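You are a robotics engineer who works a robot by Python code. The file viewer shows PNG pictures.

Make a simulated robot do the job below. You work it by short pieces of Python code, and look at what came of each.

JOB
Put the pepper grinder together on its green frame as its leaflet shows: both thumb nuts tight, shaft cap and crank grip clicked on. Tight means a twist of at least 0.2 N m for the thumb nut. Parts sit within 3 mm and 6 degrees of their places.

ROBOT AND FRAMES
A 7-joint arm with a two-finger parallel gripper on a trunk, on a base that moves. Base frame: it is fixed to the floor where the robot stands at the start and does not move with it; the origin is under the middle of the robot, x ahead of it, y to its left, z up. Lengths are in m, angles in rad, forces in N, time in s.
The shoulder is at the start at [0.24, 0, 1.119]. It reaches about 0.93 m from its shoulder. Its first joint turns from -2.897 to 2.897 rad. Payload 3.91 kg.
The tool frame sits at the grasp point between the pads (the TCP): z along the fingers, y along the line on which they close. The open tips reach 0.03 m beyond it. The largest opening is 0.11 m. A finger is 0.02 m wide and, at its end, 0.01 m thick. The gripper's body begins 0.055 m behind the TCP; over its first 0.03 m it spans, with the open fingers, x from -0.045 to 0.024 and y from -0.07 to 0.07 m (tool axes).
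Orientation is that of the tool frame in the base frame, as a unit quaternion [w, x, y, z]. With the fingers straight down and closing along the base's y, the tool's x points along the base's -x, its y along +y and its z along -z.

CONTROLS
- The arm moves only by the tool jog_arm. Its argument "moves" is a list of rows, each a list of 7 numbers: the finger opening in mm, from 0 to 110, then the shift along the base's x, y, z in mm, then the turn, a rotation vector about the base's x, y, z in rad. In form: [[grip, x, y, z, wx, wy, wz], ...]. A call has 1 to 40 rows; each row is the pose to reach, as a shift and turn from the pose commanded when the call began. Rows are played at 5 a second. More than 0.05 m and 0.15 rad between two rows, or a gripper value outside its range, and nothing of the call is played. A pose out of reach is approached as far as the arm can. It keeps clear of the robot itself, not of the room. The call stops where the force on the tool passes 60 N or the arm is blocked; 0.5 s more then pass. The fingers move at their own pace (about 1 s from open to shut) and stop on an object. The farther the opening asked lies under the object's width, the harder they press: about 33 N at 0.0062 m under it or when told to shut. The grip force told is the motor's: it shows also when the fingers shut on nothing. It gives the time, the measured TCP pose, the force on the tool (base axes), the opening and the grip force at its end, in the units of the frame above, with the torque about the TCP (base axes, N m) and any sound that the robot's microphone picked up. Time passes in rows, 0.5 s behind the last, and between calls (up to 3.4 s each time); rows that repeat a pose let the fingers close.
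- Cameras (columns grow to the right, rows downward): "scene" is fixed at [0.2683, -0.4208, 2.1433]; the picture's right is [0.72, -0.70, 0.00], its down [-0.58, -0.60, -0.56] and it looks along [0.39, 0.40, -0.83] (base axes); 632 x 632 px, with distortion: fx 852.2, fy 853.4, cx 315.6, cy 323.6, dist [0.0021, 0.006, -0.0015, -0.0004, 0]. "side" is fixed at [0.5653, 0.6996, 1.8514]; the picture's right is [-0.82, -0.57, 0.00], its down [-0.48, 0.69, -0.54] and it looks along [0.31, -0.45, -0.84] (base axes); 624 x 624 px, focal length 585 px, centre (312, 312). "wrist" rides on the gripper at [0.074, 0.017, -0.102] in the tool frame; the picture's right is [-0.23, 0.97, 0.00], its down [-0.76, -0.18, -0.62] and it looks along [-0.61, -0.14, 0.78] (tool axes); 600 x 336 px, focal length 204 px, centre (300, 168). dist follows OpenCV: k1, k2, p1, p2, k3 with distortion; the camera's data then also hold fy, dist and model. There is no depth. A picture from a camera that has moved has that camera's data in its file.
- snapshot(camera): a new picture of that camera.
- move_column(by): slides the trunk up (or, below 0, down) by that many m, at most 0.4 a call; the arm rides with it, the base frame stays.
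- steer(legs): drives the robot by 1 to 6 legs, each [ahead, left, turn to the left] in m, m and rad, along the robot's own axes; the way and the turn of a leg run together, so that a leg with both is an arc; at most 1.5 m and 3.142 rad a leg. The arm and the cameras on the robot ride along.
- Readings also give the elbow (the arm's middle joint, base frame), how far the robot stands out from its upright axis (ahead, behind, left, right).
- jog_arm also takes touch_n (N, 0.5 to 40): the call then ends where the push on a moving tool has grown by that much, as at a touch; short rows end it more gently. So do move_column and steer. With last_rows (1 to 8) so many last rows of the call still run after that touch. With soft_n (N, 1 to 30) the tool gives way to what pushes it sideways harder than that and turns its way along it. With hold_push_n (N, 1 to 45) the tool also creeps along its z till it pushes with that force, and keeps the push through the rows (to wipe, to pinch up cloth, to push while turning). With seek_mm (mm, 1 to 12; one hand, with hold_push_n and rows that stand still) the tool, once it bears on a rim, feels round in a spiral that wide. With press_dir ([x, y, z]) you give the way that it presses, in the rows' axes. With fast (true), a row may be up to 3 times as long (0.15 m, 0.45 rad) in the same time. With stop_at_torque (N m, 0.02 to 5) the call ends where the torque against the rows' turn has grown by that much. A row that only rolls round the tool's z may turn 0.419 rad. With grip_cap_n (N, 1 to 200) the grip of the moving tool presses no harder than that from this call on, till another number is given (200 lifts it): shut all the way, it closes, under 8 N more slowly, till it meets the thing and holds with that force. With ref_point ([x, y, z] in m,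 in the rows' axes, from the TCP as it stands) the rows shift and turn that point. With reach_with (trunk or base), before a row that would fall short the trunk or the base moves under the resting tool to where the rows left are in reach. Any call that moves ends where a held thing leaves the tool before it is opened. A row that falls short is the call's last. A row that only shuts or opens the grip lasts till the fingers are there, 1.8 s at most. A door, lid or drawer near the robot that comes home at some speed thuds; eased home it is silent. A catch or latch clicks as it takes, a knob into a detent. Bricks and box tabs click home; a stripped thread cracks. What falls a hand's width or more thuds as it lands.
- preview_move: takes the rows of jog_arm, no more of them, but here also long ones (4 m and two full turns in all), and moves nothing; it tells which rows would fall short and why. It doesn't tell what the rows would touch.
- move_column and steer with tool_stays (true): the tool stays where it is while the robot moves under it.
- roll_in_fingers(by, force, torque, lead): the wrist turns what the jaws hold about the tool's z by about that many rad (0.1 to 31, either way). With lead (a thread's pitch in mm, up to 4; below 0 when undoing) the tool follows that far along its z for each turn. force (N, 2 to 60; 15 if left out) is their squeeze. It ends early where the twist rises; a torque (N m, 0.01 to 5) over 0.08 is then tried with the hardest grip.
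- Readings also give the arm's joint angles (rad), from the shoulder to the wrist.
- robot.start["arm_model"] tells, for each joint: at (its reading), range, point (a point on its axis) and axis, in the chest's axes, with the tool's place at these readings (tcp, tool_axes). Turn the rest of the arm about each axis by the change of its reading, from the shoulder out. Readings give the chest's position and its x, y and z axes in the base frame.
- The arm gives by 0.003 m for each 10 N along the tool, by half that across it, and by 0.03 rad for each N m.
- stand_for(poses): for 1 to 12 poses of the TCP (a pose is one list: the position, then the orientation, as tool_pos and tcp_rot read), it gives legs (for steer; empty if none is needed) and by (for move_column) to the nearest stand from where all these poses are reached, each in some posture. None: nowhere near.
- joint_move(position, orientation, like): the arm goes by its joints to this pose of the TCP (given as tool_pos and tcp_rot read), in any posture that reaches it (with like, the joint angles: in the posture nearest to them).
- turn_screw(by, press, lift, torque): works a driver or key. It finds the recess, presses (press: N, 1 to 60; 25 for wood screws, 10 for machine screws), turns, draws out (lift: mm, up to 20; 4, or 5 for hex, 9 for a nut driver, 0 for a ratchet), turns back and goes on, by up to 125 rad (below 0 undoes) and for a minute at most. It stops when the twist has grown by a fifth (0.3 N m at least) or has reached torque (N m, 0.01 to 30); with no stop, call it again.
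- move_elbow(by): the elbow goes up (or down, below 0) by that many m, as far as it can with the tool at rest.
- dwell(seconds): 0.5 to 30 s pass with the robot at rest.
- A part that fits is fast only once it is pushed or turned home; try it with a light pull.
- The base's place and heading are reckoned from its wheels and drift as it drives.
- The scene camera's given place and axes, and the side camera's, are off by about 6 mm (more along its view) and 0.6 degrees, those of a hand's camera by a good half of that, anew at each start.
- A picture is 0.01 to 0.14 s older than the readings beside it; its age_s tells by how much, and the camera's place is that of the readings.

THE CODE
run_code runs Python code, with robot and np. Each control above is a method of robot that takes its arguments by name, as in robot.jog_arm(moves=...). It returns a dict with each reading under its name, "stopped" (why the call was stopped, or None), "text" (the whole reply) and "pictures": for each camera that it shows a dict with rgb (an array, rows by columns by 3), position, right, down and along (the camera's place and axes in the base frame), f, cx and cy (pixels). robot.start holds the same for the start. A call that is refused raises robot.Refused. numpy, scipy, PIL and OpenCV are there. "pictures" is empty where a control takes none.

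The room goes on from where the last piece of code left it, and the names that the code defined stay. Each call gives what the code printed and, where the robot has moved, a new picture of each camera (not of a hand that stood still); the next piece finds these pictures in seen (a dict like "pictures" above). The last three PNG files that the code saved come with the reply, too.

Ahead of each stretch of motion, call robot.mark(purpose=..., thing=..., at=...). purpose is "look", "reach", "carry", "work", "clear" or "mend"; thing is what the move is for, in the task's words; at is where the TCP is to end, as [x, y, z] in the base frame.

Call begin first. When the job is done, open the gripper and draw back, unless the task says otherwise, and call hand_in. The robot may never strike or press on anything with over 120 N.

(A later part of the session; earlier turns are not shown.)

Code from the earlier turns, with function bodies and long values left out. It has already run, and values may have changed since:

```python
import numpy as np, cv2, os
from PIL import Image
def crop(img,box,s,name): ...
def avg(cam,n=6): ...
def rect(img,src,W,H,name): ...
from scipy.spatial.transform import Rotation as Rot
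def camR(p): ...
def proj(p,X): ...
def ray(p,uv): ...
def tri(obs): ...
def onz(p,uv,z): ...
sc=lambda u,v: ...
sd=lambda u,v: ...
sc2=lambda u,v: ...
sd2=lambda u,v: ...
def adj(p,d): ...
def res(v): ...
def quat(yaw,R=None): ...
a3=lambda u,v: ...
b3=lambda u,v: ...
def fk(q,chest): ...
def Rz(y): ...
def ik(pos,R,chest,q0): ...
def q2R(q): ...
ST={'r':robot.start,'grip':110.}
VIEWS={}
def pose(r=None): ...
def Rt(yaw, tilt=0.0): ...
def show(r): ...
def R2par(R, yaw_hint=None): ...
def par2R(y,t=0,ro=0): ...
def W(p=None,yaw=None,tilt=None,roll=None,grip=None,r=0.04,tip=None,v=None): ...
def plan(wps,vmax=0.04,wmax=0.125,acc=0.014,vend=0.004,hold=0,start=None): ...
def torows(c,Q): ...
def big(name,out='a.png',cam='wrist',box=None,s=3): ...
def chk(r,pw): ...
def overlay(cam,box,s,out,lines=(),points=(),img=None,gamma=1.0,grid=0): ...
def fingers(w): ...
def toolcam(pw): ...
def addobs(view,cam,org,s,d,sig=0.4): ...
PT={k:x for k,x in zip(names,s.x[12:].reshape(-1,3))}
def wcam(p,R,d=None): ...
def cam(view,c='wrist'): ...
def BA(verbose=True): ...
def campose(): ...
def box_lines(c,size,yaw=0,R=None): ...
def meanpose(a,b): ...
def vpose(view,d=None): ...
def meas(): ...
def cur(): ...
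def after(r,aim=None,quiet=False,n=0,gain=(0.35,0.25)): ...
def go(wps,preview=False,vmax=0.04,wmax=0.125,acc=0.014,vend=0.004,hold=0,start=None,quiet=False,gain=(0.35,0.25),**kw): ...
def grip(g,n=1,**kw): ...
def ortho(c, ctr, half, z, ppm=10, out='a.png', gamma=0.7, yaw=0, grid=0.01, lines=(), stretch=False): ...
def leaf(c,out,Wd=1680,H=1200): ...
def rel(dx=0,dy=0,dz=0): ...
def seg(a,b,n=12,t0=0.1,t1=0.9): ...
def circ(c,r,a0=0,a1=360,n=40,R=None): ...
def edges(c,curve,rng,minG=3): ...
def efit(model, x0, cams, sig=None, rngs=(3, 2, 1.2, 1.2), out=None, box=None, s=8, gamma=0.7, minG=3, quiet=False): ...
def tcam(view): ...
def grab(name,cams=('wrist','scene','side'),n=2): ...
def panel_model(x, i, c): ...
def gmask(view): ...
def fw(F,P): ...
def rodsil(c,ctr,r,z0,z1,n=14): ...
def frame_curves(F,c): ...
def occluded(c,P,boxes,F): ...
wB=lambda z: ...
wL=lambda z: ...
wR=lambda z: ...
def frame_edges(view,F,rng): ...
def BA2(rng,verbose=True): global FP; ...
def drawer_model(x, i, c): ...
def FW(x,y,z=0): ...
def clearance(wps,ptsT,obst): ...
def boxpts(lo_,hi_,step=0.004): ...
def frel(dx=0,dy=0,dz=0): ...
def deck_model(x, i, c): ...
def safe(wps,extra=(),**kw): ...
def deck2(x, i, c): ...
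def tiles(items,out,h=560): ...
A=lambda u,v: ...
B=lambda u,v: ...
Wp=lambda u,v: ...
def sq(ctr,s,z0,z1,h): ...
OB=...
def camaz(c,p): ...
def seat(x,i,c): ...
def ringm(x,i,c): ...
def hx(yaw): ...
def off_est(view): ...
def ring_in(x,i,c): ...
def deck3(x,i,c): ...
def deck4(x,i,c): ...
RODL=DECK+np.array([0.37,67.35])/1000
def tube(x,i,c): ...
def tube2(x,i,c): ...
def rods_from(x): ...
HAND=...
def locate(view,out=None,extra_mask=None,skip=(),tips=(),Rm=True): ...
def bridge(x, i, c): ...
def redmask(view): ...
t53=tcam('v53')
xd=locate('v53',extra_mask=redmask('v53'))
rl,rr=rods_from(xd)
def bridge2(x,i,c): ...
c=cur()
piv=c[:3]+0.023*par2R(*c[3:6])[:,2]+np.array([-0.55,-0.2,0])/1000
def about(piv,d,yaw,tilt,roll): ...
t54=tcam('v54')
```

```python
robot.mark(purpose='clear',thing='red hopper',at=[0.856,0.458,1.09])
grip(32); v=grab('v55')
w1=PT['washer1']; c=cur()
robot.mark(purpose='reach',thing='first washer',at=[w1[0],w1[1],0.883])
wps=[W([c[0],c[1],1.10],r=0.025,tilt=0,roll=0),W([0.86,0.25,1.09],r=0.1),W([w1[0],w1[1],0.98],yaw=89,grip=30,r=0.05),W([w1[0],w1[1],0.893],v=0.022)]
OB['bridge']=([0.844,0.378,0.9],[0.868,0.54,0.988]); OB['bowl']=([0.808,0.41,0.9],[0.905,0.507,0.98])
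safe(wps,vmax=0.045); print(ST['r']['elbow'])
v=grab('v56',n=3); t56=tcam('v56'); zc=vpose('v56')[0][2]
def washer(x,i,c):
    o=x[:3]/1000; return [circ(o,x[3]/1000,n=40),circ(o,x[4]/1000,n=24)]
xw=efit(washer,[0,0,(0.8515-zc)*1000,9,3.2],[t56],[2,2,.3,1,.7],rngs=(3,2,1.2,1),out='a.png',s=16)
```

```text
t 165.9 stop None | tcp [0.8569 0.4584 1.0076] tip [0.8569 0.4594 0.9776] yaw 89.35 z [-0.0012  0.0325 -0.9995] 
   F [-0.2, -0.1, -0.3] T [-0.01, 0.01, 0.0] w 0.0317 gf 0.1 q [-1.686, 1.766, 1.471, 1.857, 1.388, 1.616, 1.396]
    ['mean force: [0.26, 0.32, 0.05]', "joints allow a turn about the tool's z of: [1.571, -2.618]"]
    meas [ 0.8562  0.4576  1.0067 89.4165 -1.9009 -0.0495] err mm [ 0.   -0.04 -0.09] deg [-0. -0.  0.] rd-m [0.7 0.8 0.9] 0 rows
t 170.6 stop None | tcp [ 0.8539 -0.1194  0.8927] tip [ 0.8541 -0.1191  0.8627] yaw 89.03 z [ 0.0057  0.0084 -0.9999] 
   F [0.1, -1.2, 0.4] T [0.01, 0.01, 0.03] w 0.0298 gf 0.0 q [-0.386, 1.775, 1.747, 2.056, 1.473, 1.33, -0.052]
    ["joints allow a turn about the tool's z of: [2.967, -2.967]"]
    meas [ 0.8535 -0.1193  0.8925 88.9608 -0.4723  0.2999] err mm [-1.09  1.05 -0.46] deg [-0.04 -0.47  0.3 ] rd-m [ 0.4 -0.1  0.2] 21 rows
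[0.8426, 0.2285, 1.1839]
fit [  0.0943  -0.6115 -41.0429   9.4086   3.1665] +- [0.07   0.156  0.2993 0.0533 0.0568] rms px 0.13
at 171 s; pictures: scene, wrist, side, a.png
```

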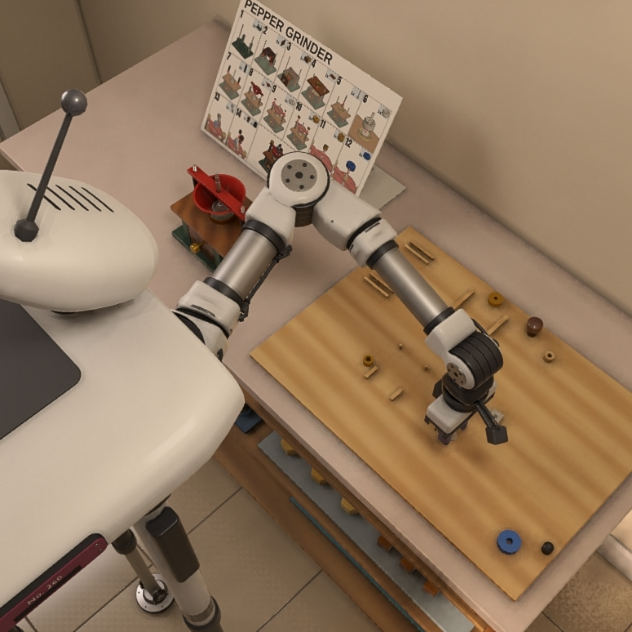

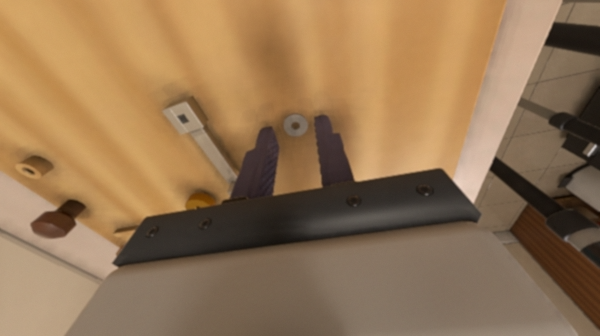

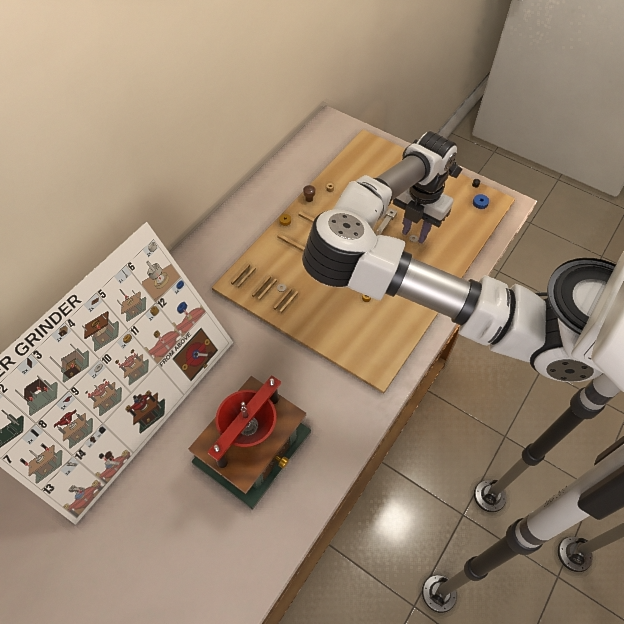

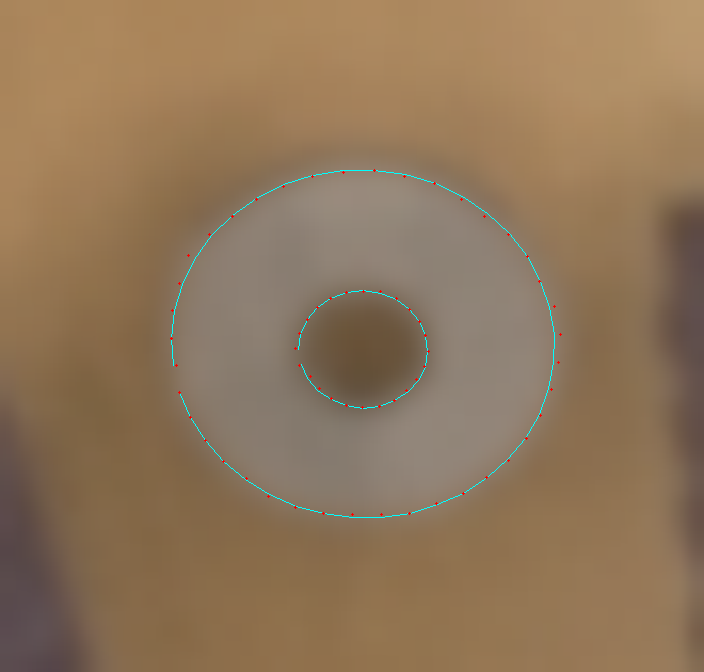

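```python
print(cur())
print(ST.keys())
print({k:v for k,v in ST['r'].items() if k not in ('pictures','text')})
```

```text
[ 0.8542 -0.12    0.8928 88.9902 -0.1181  0.075  30.    ]
dict_keys(['r', 'grip', 'yaw', 'aim', 'est'])
{'stopped': None, 'time': 170.6, 'tool_pos': [0.8539, -0.1194, 0.8927], 'tcp_rot': [0.005, -0.701, 0.713, 0.001], 'contact_force': [0.1, -1.2, 0.4], 'torque': [0.01, 0.01, 0.03], 'width': 0.0298, 'gripper_force': 0.0, 'joint angles': [-0.386, 1.775, 1.747, 2.056, 1.473, 1.33, -0.052], 'elbow': [0.8426, 0.2285, 1.1839], "joints allow a turn about the tool's z of": [2.967, -2.967], 'trunk travel left (down, up)': [-0.632, 0.051], 'robot x, y, heading': [0.2576, 0.1302, -0.004], 'stands out': [0.66, 0.34, 0.34, 0.35], 'chest position': [0.4022, 0.1293, 1.1164], 'chest axes': [[1.0, -0.0009, 0.0], [0.0009, 1.0, 0.0], [0.0, 0.0, 1.0]]}
at 171 s; pictures: none, as the robot has not moved
```

```python
v=grab('v57',n=4)
Image.fromarray(v['wrist']['rgb']).resize((1200,672),Image.LANCZOS).save('a.png')
Image.fromarray(v['scene']['rgb']).resize((1264,1264),Image.LANCZOS).save('b.png')
Image.fromarray(v['side']['rgb']).resize((1248,1248),Image.LANCZOS).save('c.png')
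```

```text
at 171 s; pictures: a.png, b.png, c.png
```

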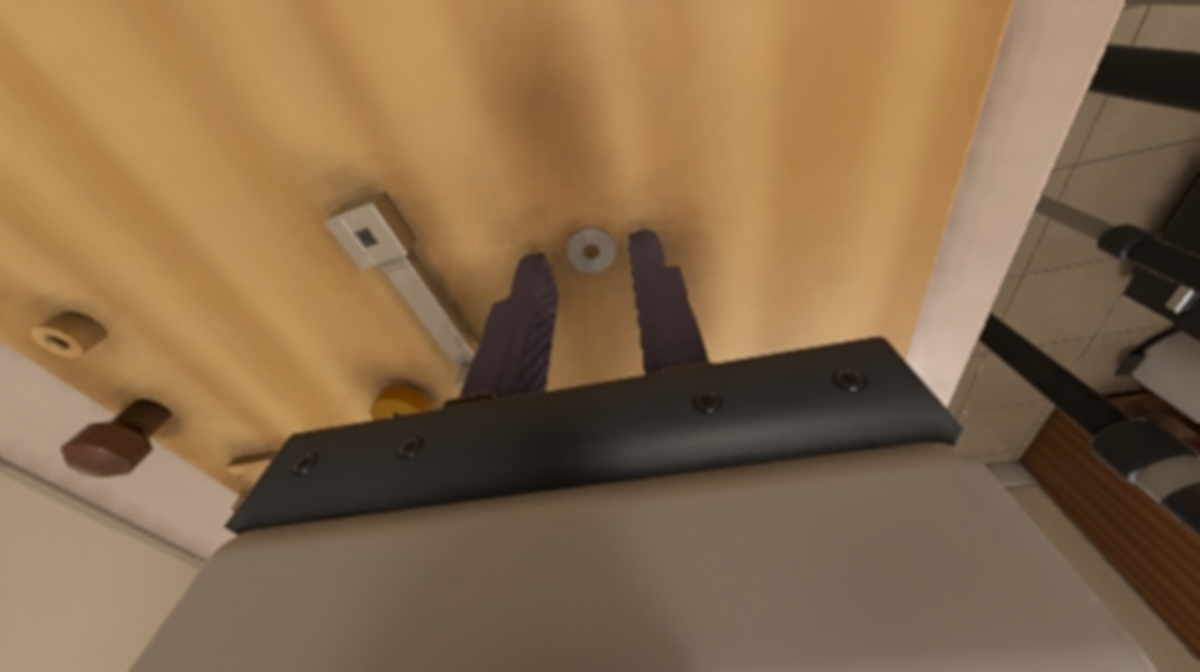

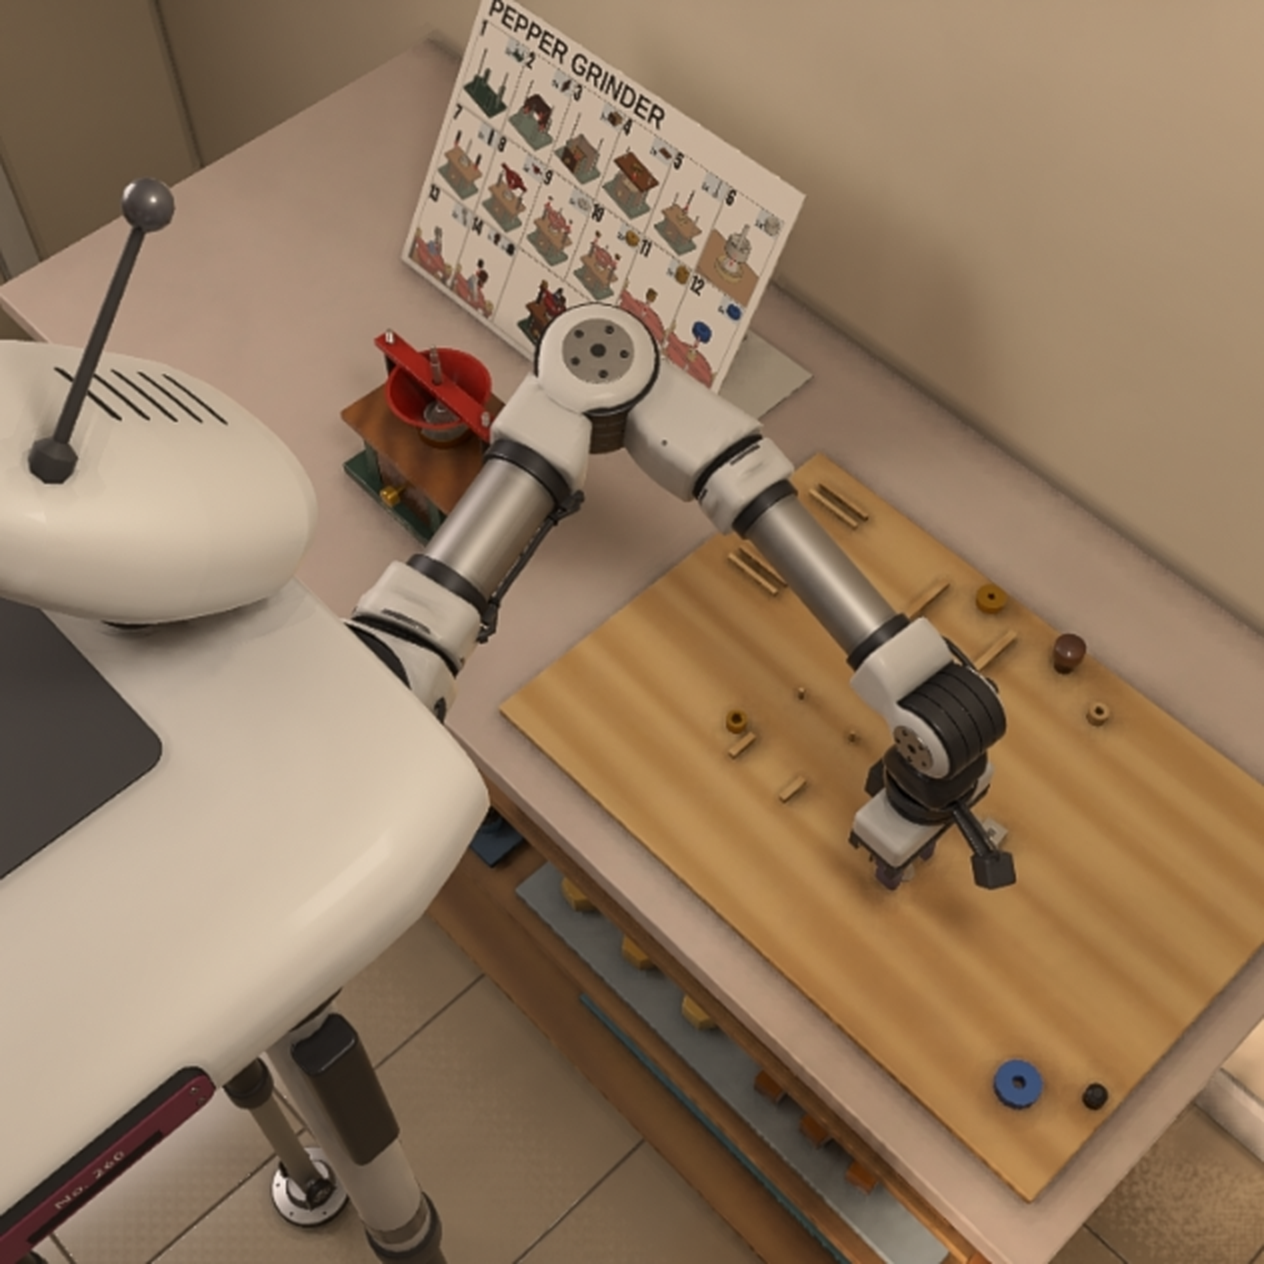

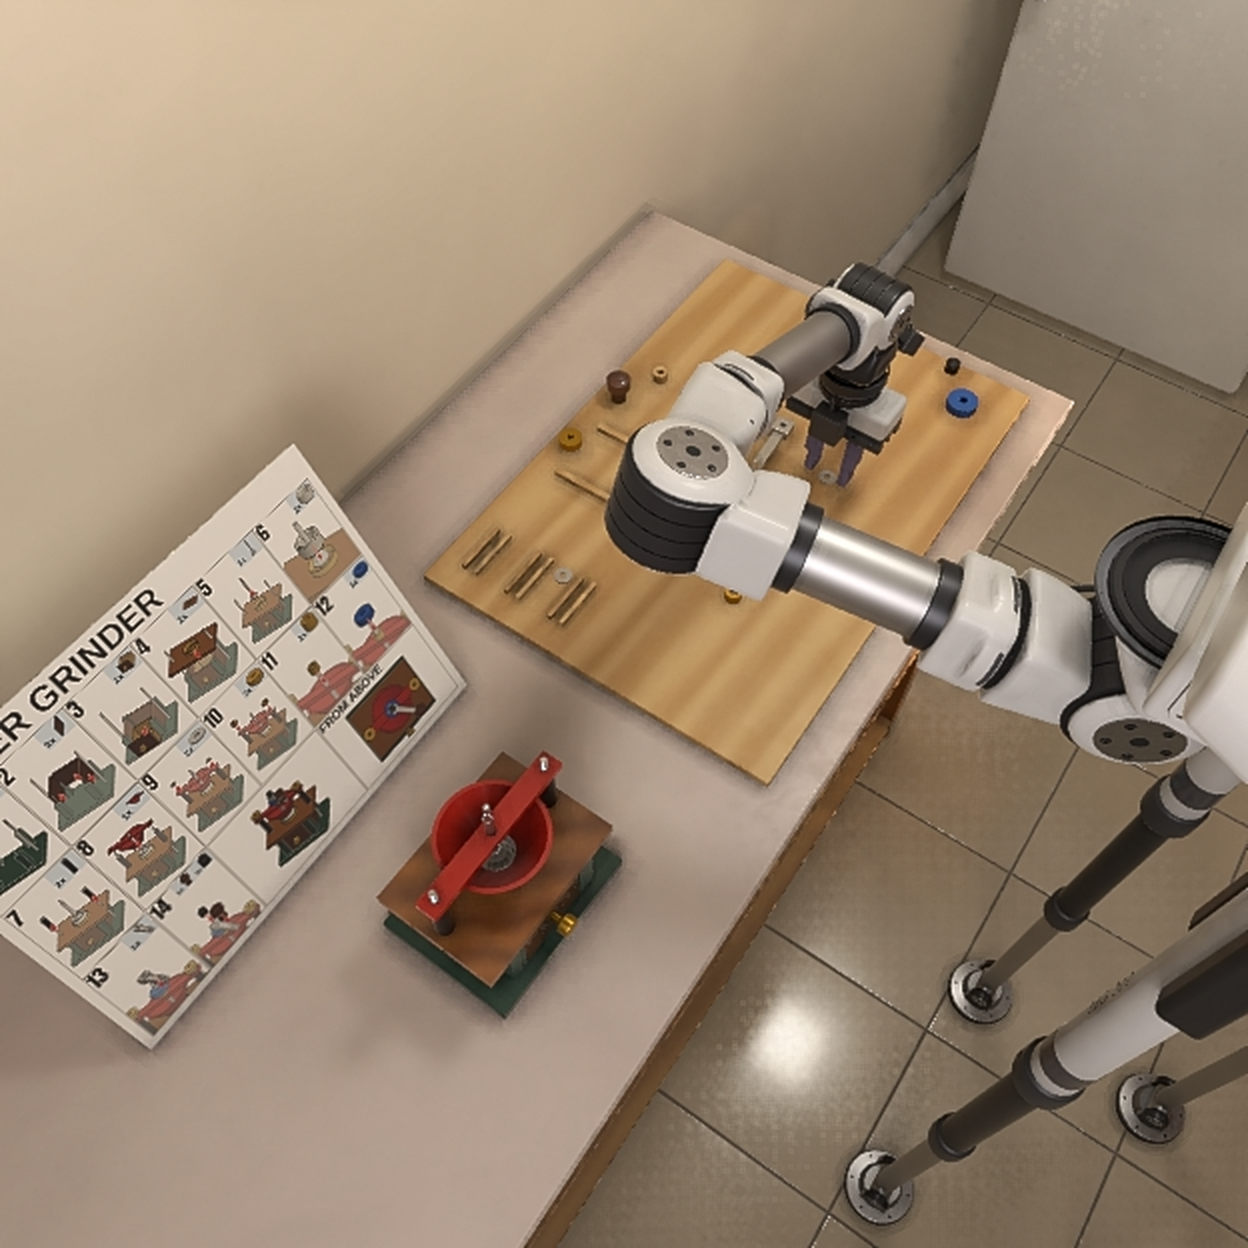

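```python
ST['est'][4]=-0.35; ST['est'][5]=0.22
p=rel(0.1,-0.6,0)
robot.mark(purpose='reach',thing='first washer',at=[p[0],p[1],0.882])
r=go([W([p[0],p[1],0.886],tilt=0,roll=0,r=0.002,v=0.004),W([p[0],p[1],0.8802],v=0.0015)],vmax=0.004,vend=0.001,touch_n=2.5)
v=grab('v58',cams=('wrist',),n=3)
overlay(tcam('v58'),(220,70,380,200),7,'a.png',gamma=0.8)
```

```text
t 172.4 stop stopped in row 6: the force on the tool changed by as much as was asked; the commanded pose now lies on the row's line, as far along as the tool got | tcp [ 0.8539 -0.1213  0.8823] tip [ 0.8539 -0.1213  0.8523] yaw 89.03 z [-0.0014  0.0014 -1.    ] 
   F [-0.6, 0.3, -0.4] T [0.0, -0.03, 0.0] w 0.0298 gf 0.1 q [-0.379, 1.758, 1.768, 2.049, 1.491, 1.312, -0.052]
    ["joints allow a turn about the tool's z of: [2.967, -2.967]", "stopped in row 6: the force on the tool changed by as much as was asked; the commanded pose now lies on the row's line, as far along as the tool got"]
    meas [ 0.8544 -0.1217  0.8822 88.9862 -0.0653 -0.0809] err mm [ 0.03 -1.11  1.97] deg [-0.   -0.07 -0.08] rd-m [-0.5  0.4  0.1] 6 rows
at 172 s; pictures: scene, wrist, side, a.png
```

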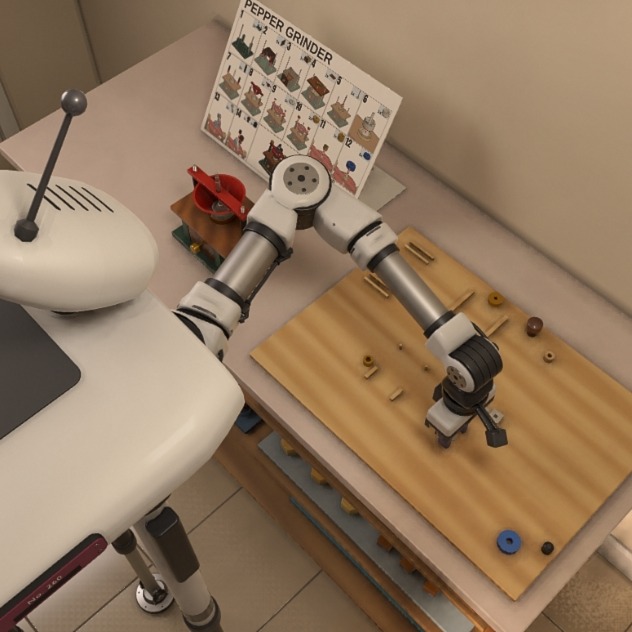

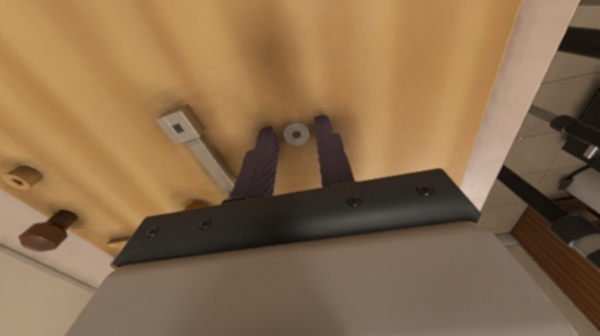

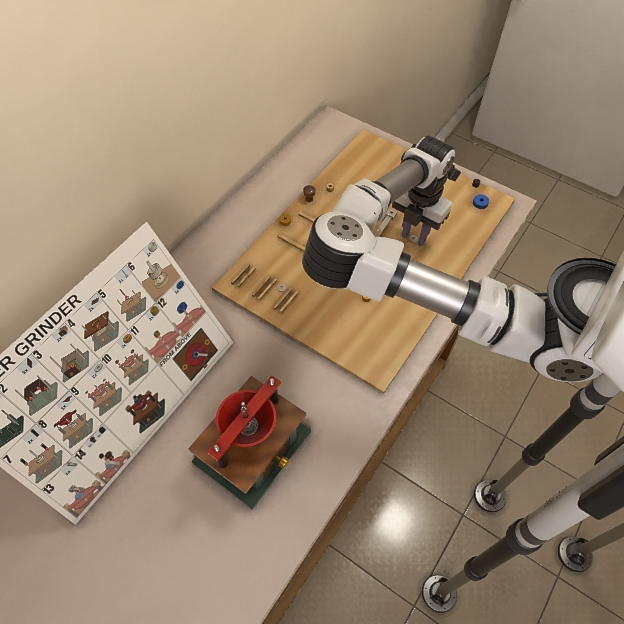

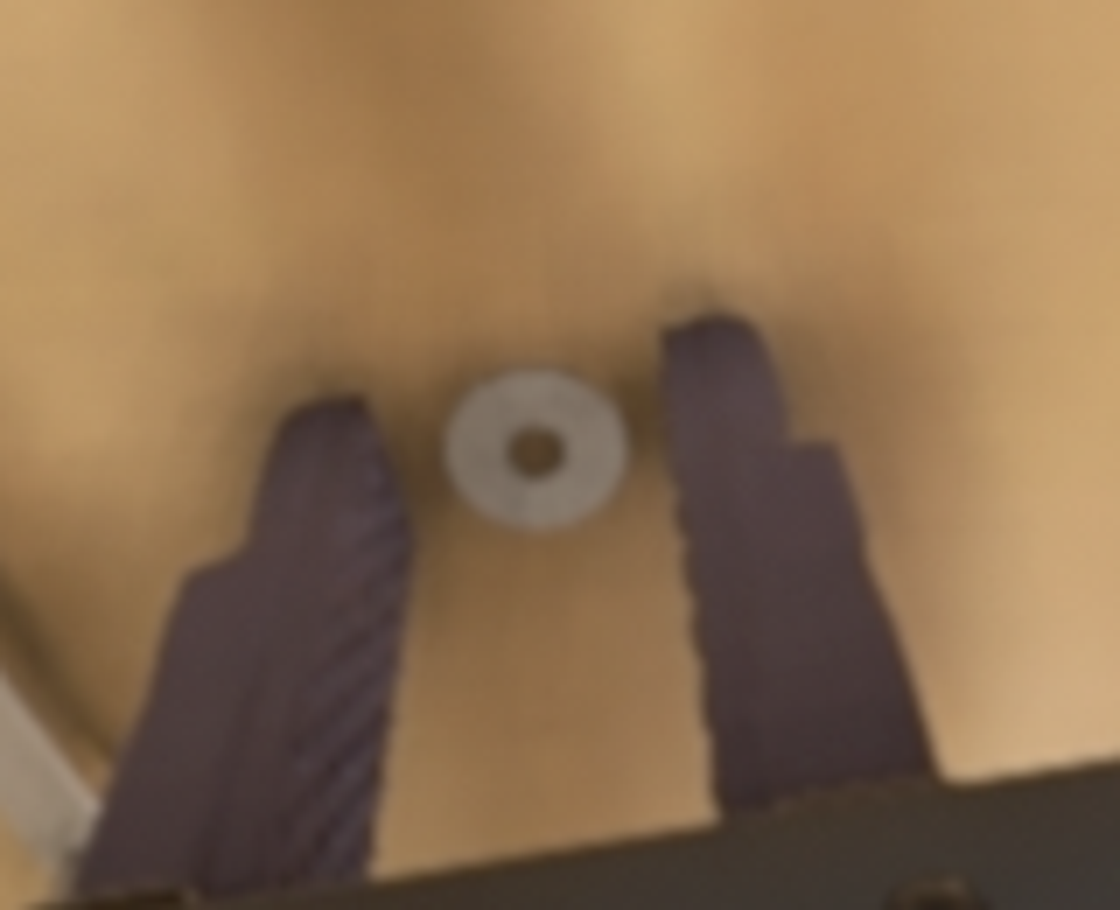

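```python
x=efit(washer,[0,0.5,-31,9.4,3.15],[tcam('v58')],[2,2,0.3,.5,.5],out=None)
robot.mark(purpose='reach',thing='first washer',at=list(cur()[:3]))
r=grip(0,1,grip_cap_n=14)
v=grab('v59',cams=('wrist',),n=3)
x=efit(washer,[0,0.5,-31,9.4,3.15],[tcam('v59')],[2,2,0.3,.5,.5],out='b.png')
overlay(tcam('v59'),(220,70,380,200),7,'a.png',gamma=0.8)
```

```text
fit [ -0.2011   1.6533 -30.986    9.5961   3.1096] +- [0.0664 0.1718 0.3003 0.0511 0.0548] rms px 0.13
t 173.8 stop None | tcp [ 0.8542 -0.1202  0.8814] tip [ 0.8542 -0.1201  0.8514] yaw 89.03 z [ 0.      0.0028 -1.    ] 
   F [0.4, -0.6, 0.0] T [-0.02, 0.0, 0.01] w 0.0172 gf 13.4 q [-0.382, 1.758, 1.768, 2.053, 1.491, 1.312, -0.054]
    ['mean force: [-0.21, 0.09, 0.09]', "joints allow a turn about the tool's z of: [2.967, -2.967]"]
    meas [ 0.8545 -0.1208  0.8819 88.9974 -0.0673 -0.0239] err mm [ 0.11  0.88 -0.25] deg [ 0.01 -0.    0.06] rd-m [-0.3  0.6 -0.5] 0 rows
fit [  0.2014   1.001  -30.9913   9.5082   3.1036] +- [0.0861 0.1736 0.2992 0.0857 0.0577] rms px 0.30
at 174 s; pictures: scene, wrist, side, b.png, a.png
```

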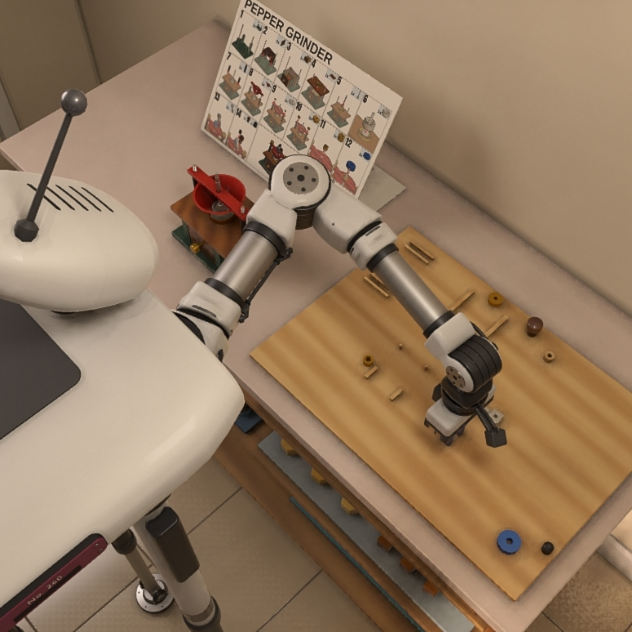

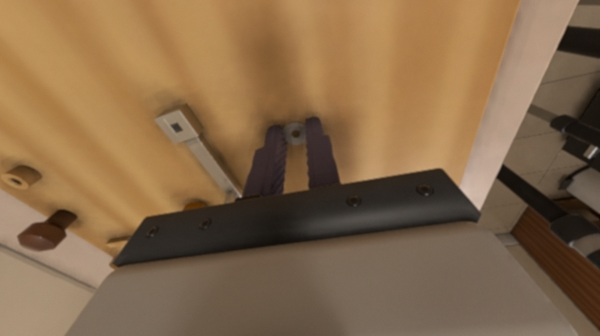

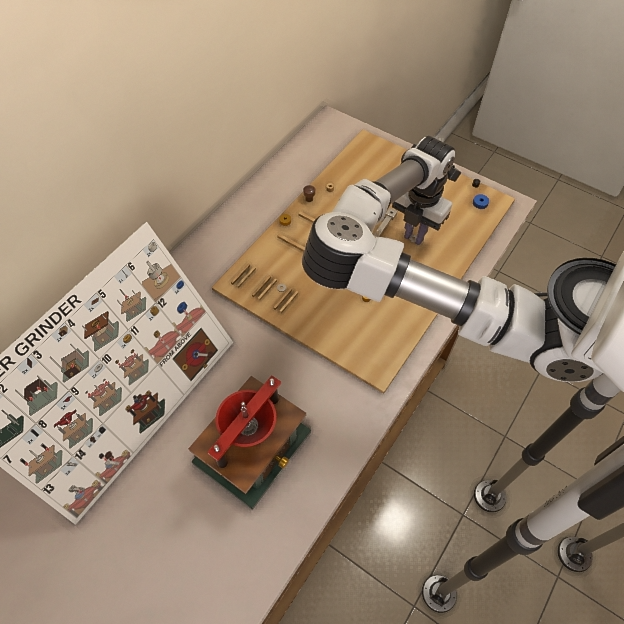

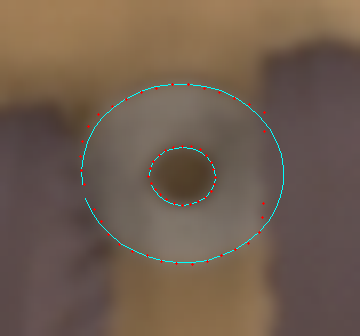

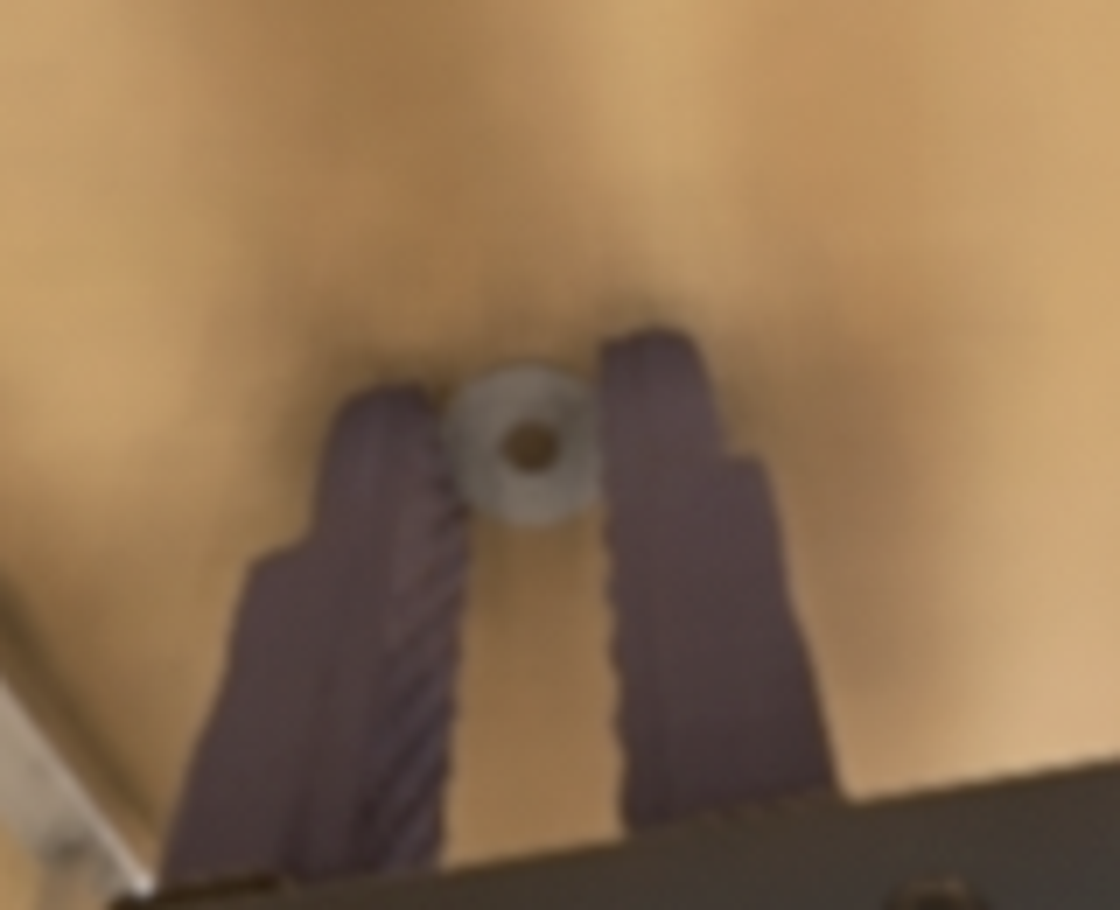

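```python
WOFF=np.array([0.2,1.0])/1000
tgt=np.r_[RODL-WOFF,1.0012+0.0325+0.020]
robot.mark(purpose='carry',thing='first washer',at=[tgt[0],tgt[1],0.988+0.033])
c=cur()
wps=[W(rel(0,0,60),r=0.05),W([0.856,0.25,1.11],r=0.12),W([tgt[0],tgt[1],1.11],r=0.04),W(tgt,tilt=0,roll=0)]
print(clearance(wps,HAND,OB) if False else '')
r=safe(wps,vmax=0.04,vend=0.004)
v=grab('v60',n=3)
overlay(tcam('v60'),(200,20,400,200),6,'a.png',gamma=0.8)
print(r['elbow'])
```

```text
t 178.6 stop None | tcp [0.8555 0.5253 1.0538] tip [0.8555 0.5254 1.0238] yaw 89.03 z [ 0.      0.0028 -1.    ] 
   F [0.0, 0.2, -0.4] T [0.03, 0.0, -0.01] w 0.0172 gf 13.2 q [-1.665, 1.758, 1.388, 1.609, 1.375, 1.744, 1.609]
    ["joints allow a turn about the tool's z of: [1.396, -2.793]"]
    meas [ 0.8565  0.5256  1.0538 88.9761 -0.0957 -0.0492] err mm [-0.11  0.26  0.1 ] deg [-0.01 -0.1  -0.05] rd-m [-1.  -0.3 -0. ] 22 rows
[0.5052, 0.4832, 1.194]
at 179 s; pictures: scene, wrist, side, a.png
```

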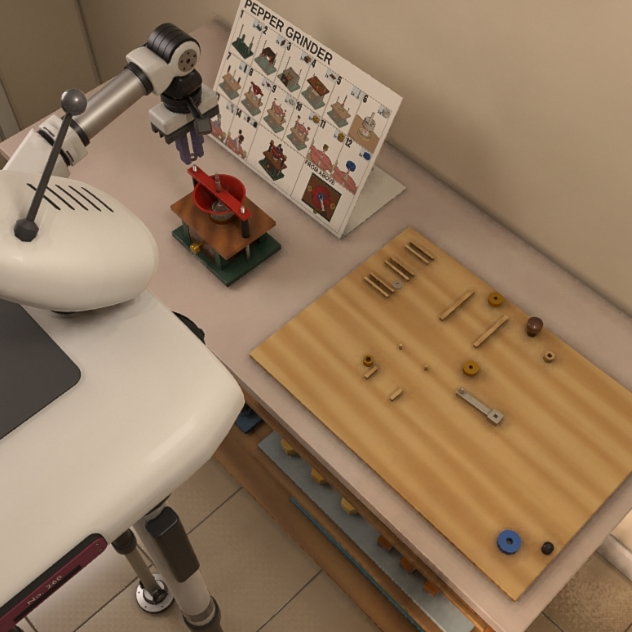

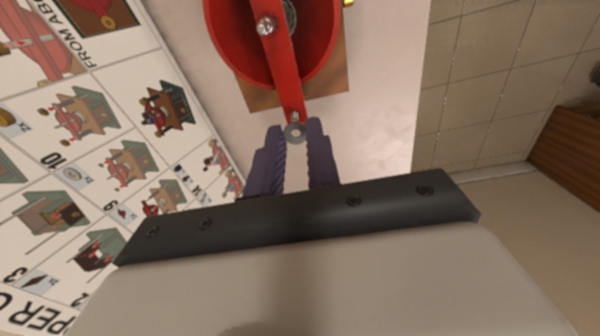

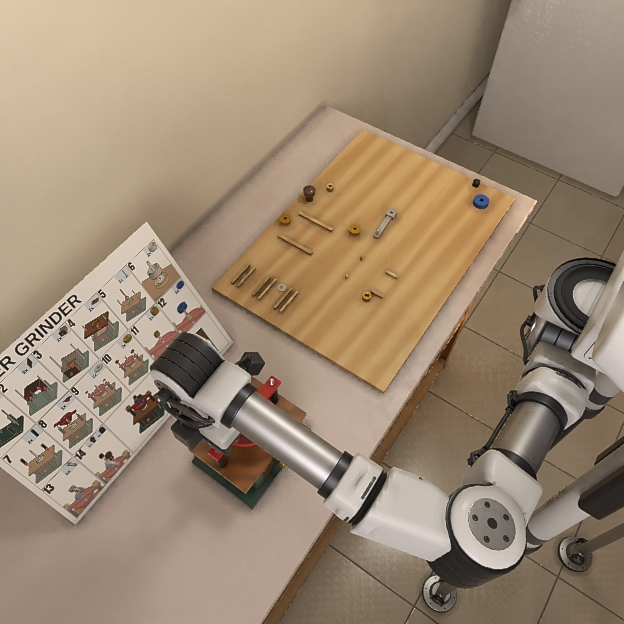

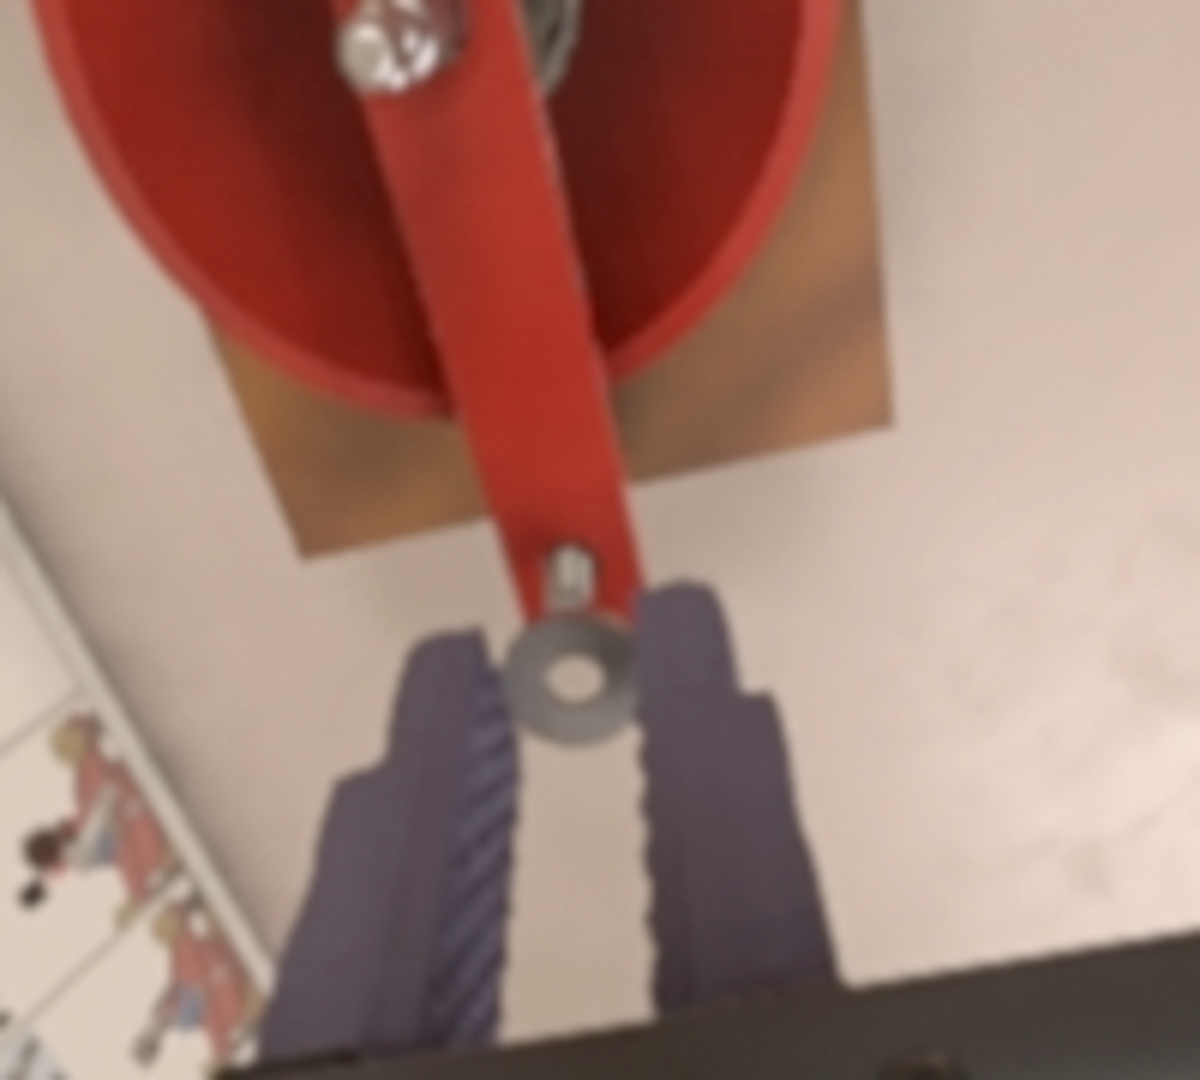

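```python
t=tcam('v60')
xw=efit(washer,[0,1,-31,9.5,3.15],[t],[2,2,0.3,.2,.3],out=None)
xd=locate('v60','b.png',extra_mask=redmask('v60'))
rl,rr=rods_from(xd); print(rl, 'tip z',xd[2]+78.4)
z=xd[2]+78.4
overlay(t,(275,100,320,150),20,'a.png',lines=[circ(np.r_[rl,z]/1000,0.00275),circ(np.r_[rl,z-13.2]/1000,0.00275)]+washer(xw,0,t),gamma=0.9)
```

```text
fit [ -0.0238   0.3892 -30.9941   9.5842   3.2078] +- [0.0916 0.1758 0.2984 0.0857 0.0682] rms px 0.45
fit [   1.1975  -66.8872 -131.5264   -0.9895] +- [0.1001 0.1365 0.2961 0.0976] rms px 0.08
[1.5669 0.4628] tip z -53.126415202631506
at 179 s; pictures: b.png, a.png
```

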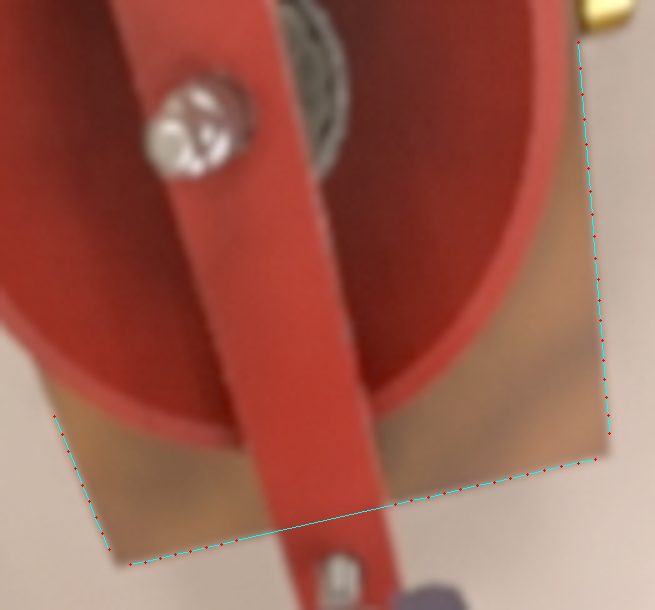

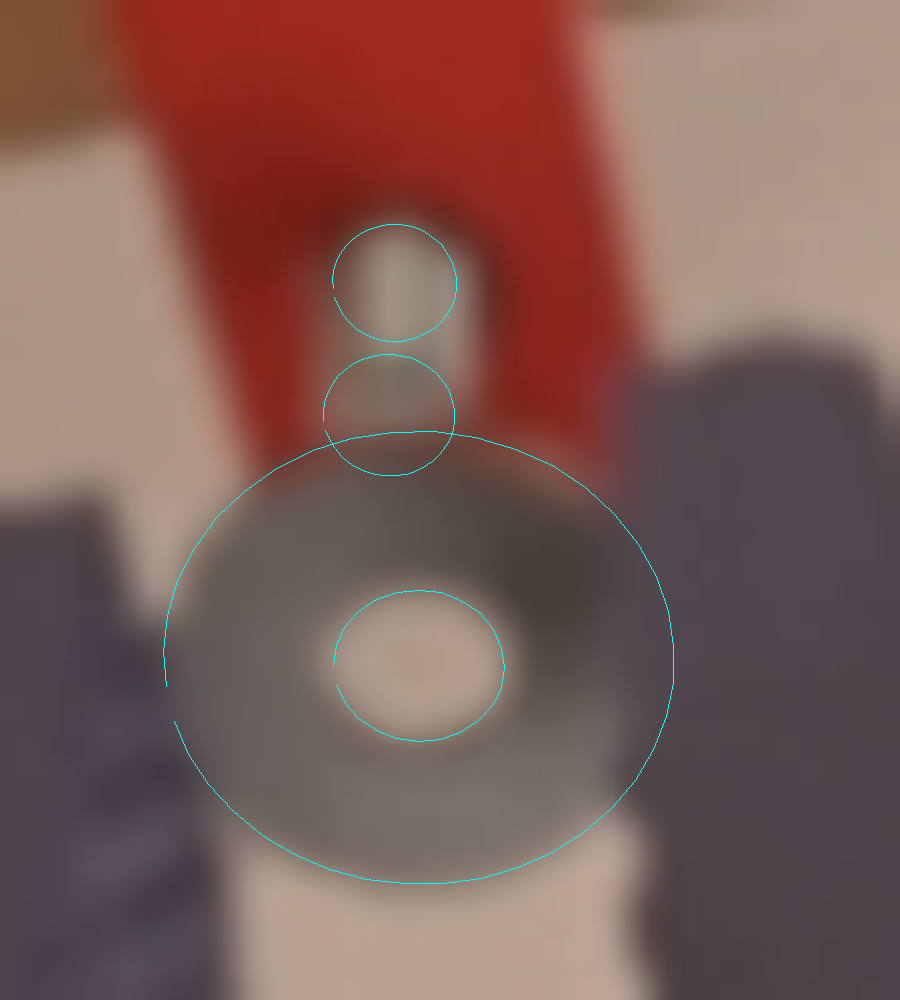

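```python
r=go([W(rel(1.3,-0.6,-10),r=0.004),W(rel(1.3,-0.6,-19.0))],vmax=0.008,vend=0.002)
v=grab('v61',cams=('wrist',),n=4)
t=tcam('v61')
xd=locate('v61',None,extra_mask=redmask('v61'))
rl,rr=rods_from(xd); z=xd[2]+78.4; print(rl, 'tip z',z)
overlay(t,(275,105,320,155),20,'a.png',lines=[circ(np.r_[rl,z]/1000,0.0021),circ(np.r_[rl,z-13.2]/1000,0.00275),circ([0,0.00085,-0.0318],0.0035)],gamma=0.9)
overlay(t,(275,105,320,155),20,'b.png',gamma=0.9)
```

```text
t 179.4 stop None | tcp [0.8581 0.5257 1.0338] tip [0.8581 0.5257 1.0038] yaw 89.03 z [-0.0014  0.0014 -1.    ] 
   F [-0.3, 1.1, -0.4] T [-0.03, -0.01, 0.0] w 0.0172 gf 13.3 q [-1.665, 1.735, 1.412, 1.627, 1.398, 1.719, 1.6]
    ["joints allow a turn about the tool's z of: [1.396, -3.316]"]
    meas [ 0.8582  0.5245  1.0341 88.953  -0.0733 -0.085 ] err mm [ 0.36 -0.31 -0.66] deg [-0.03 -0.05 -0.07] rd-m [-0.1  1.2 -0.3] 3 rows
fit [  -0.5146  -66.2844 -112.0008   -0.9782] +- [0.1068 0.1339 0.2712 0.0974] rms px 0.09
[-0.1584  1.0657] tip z -33.60077196293305
at 179 s; pictures: scene, wrist, side, a.png, b.png
```

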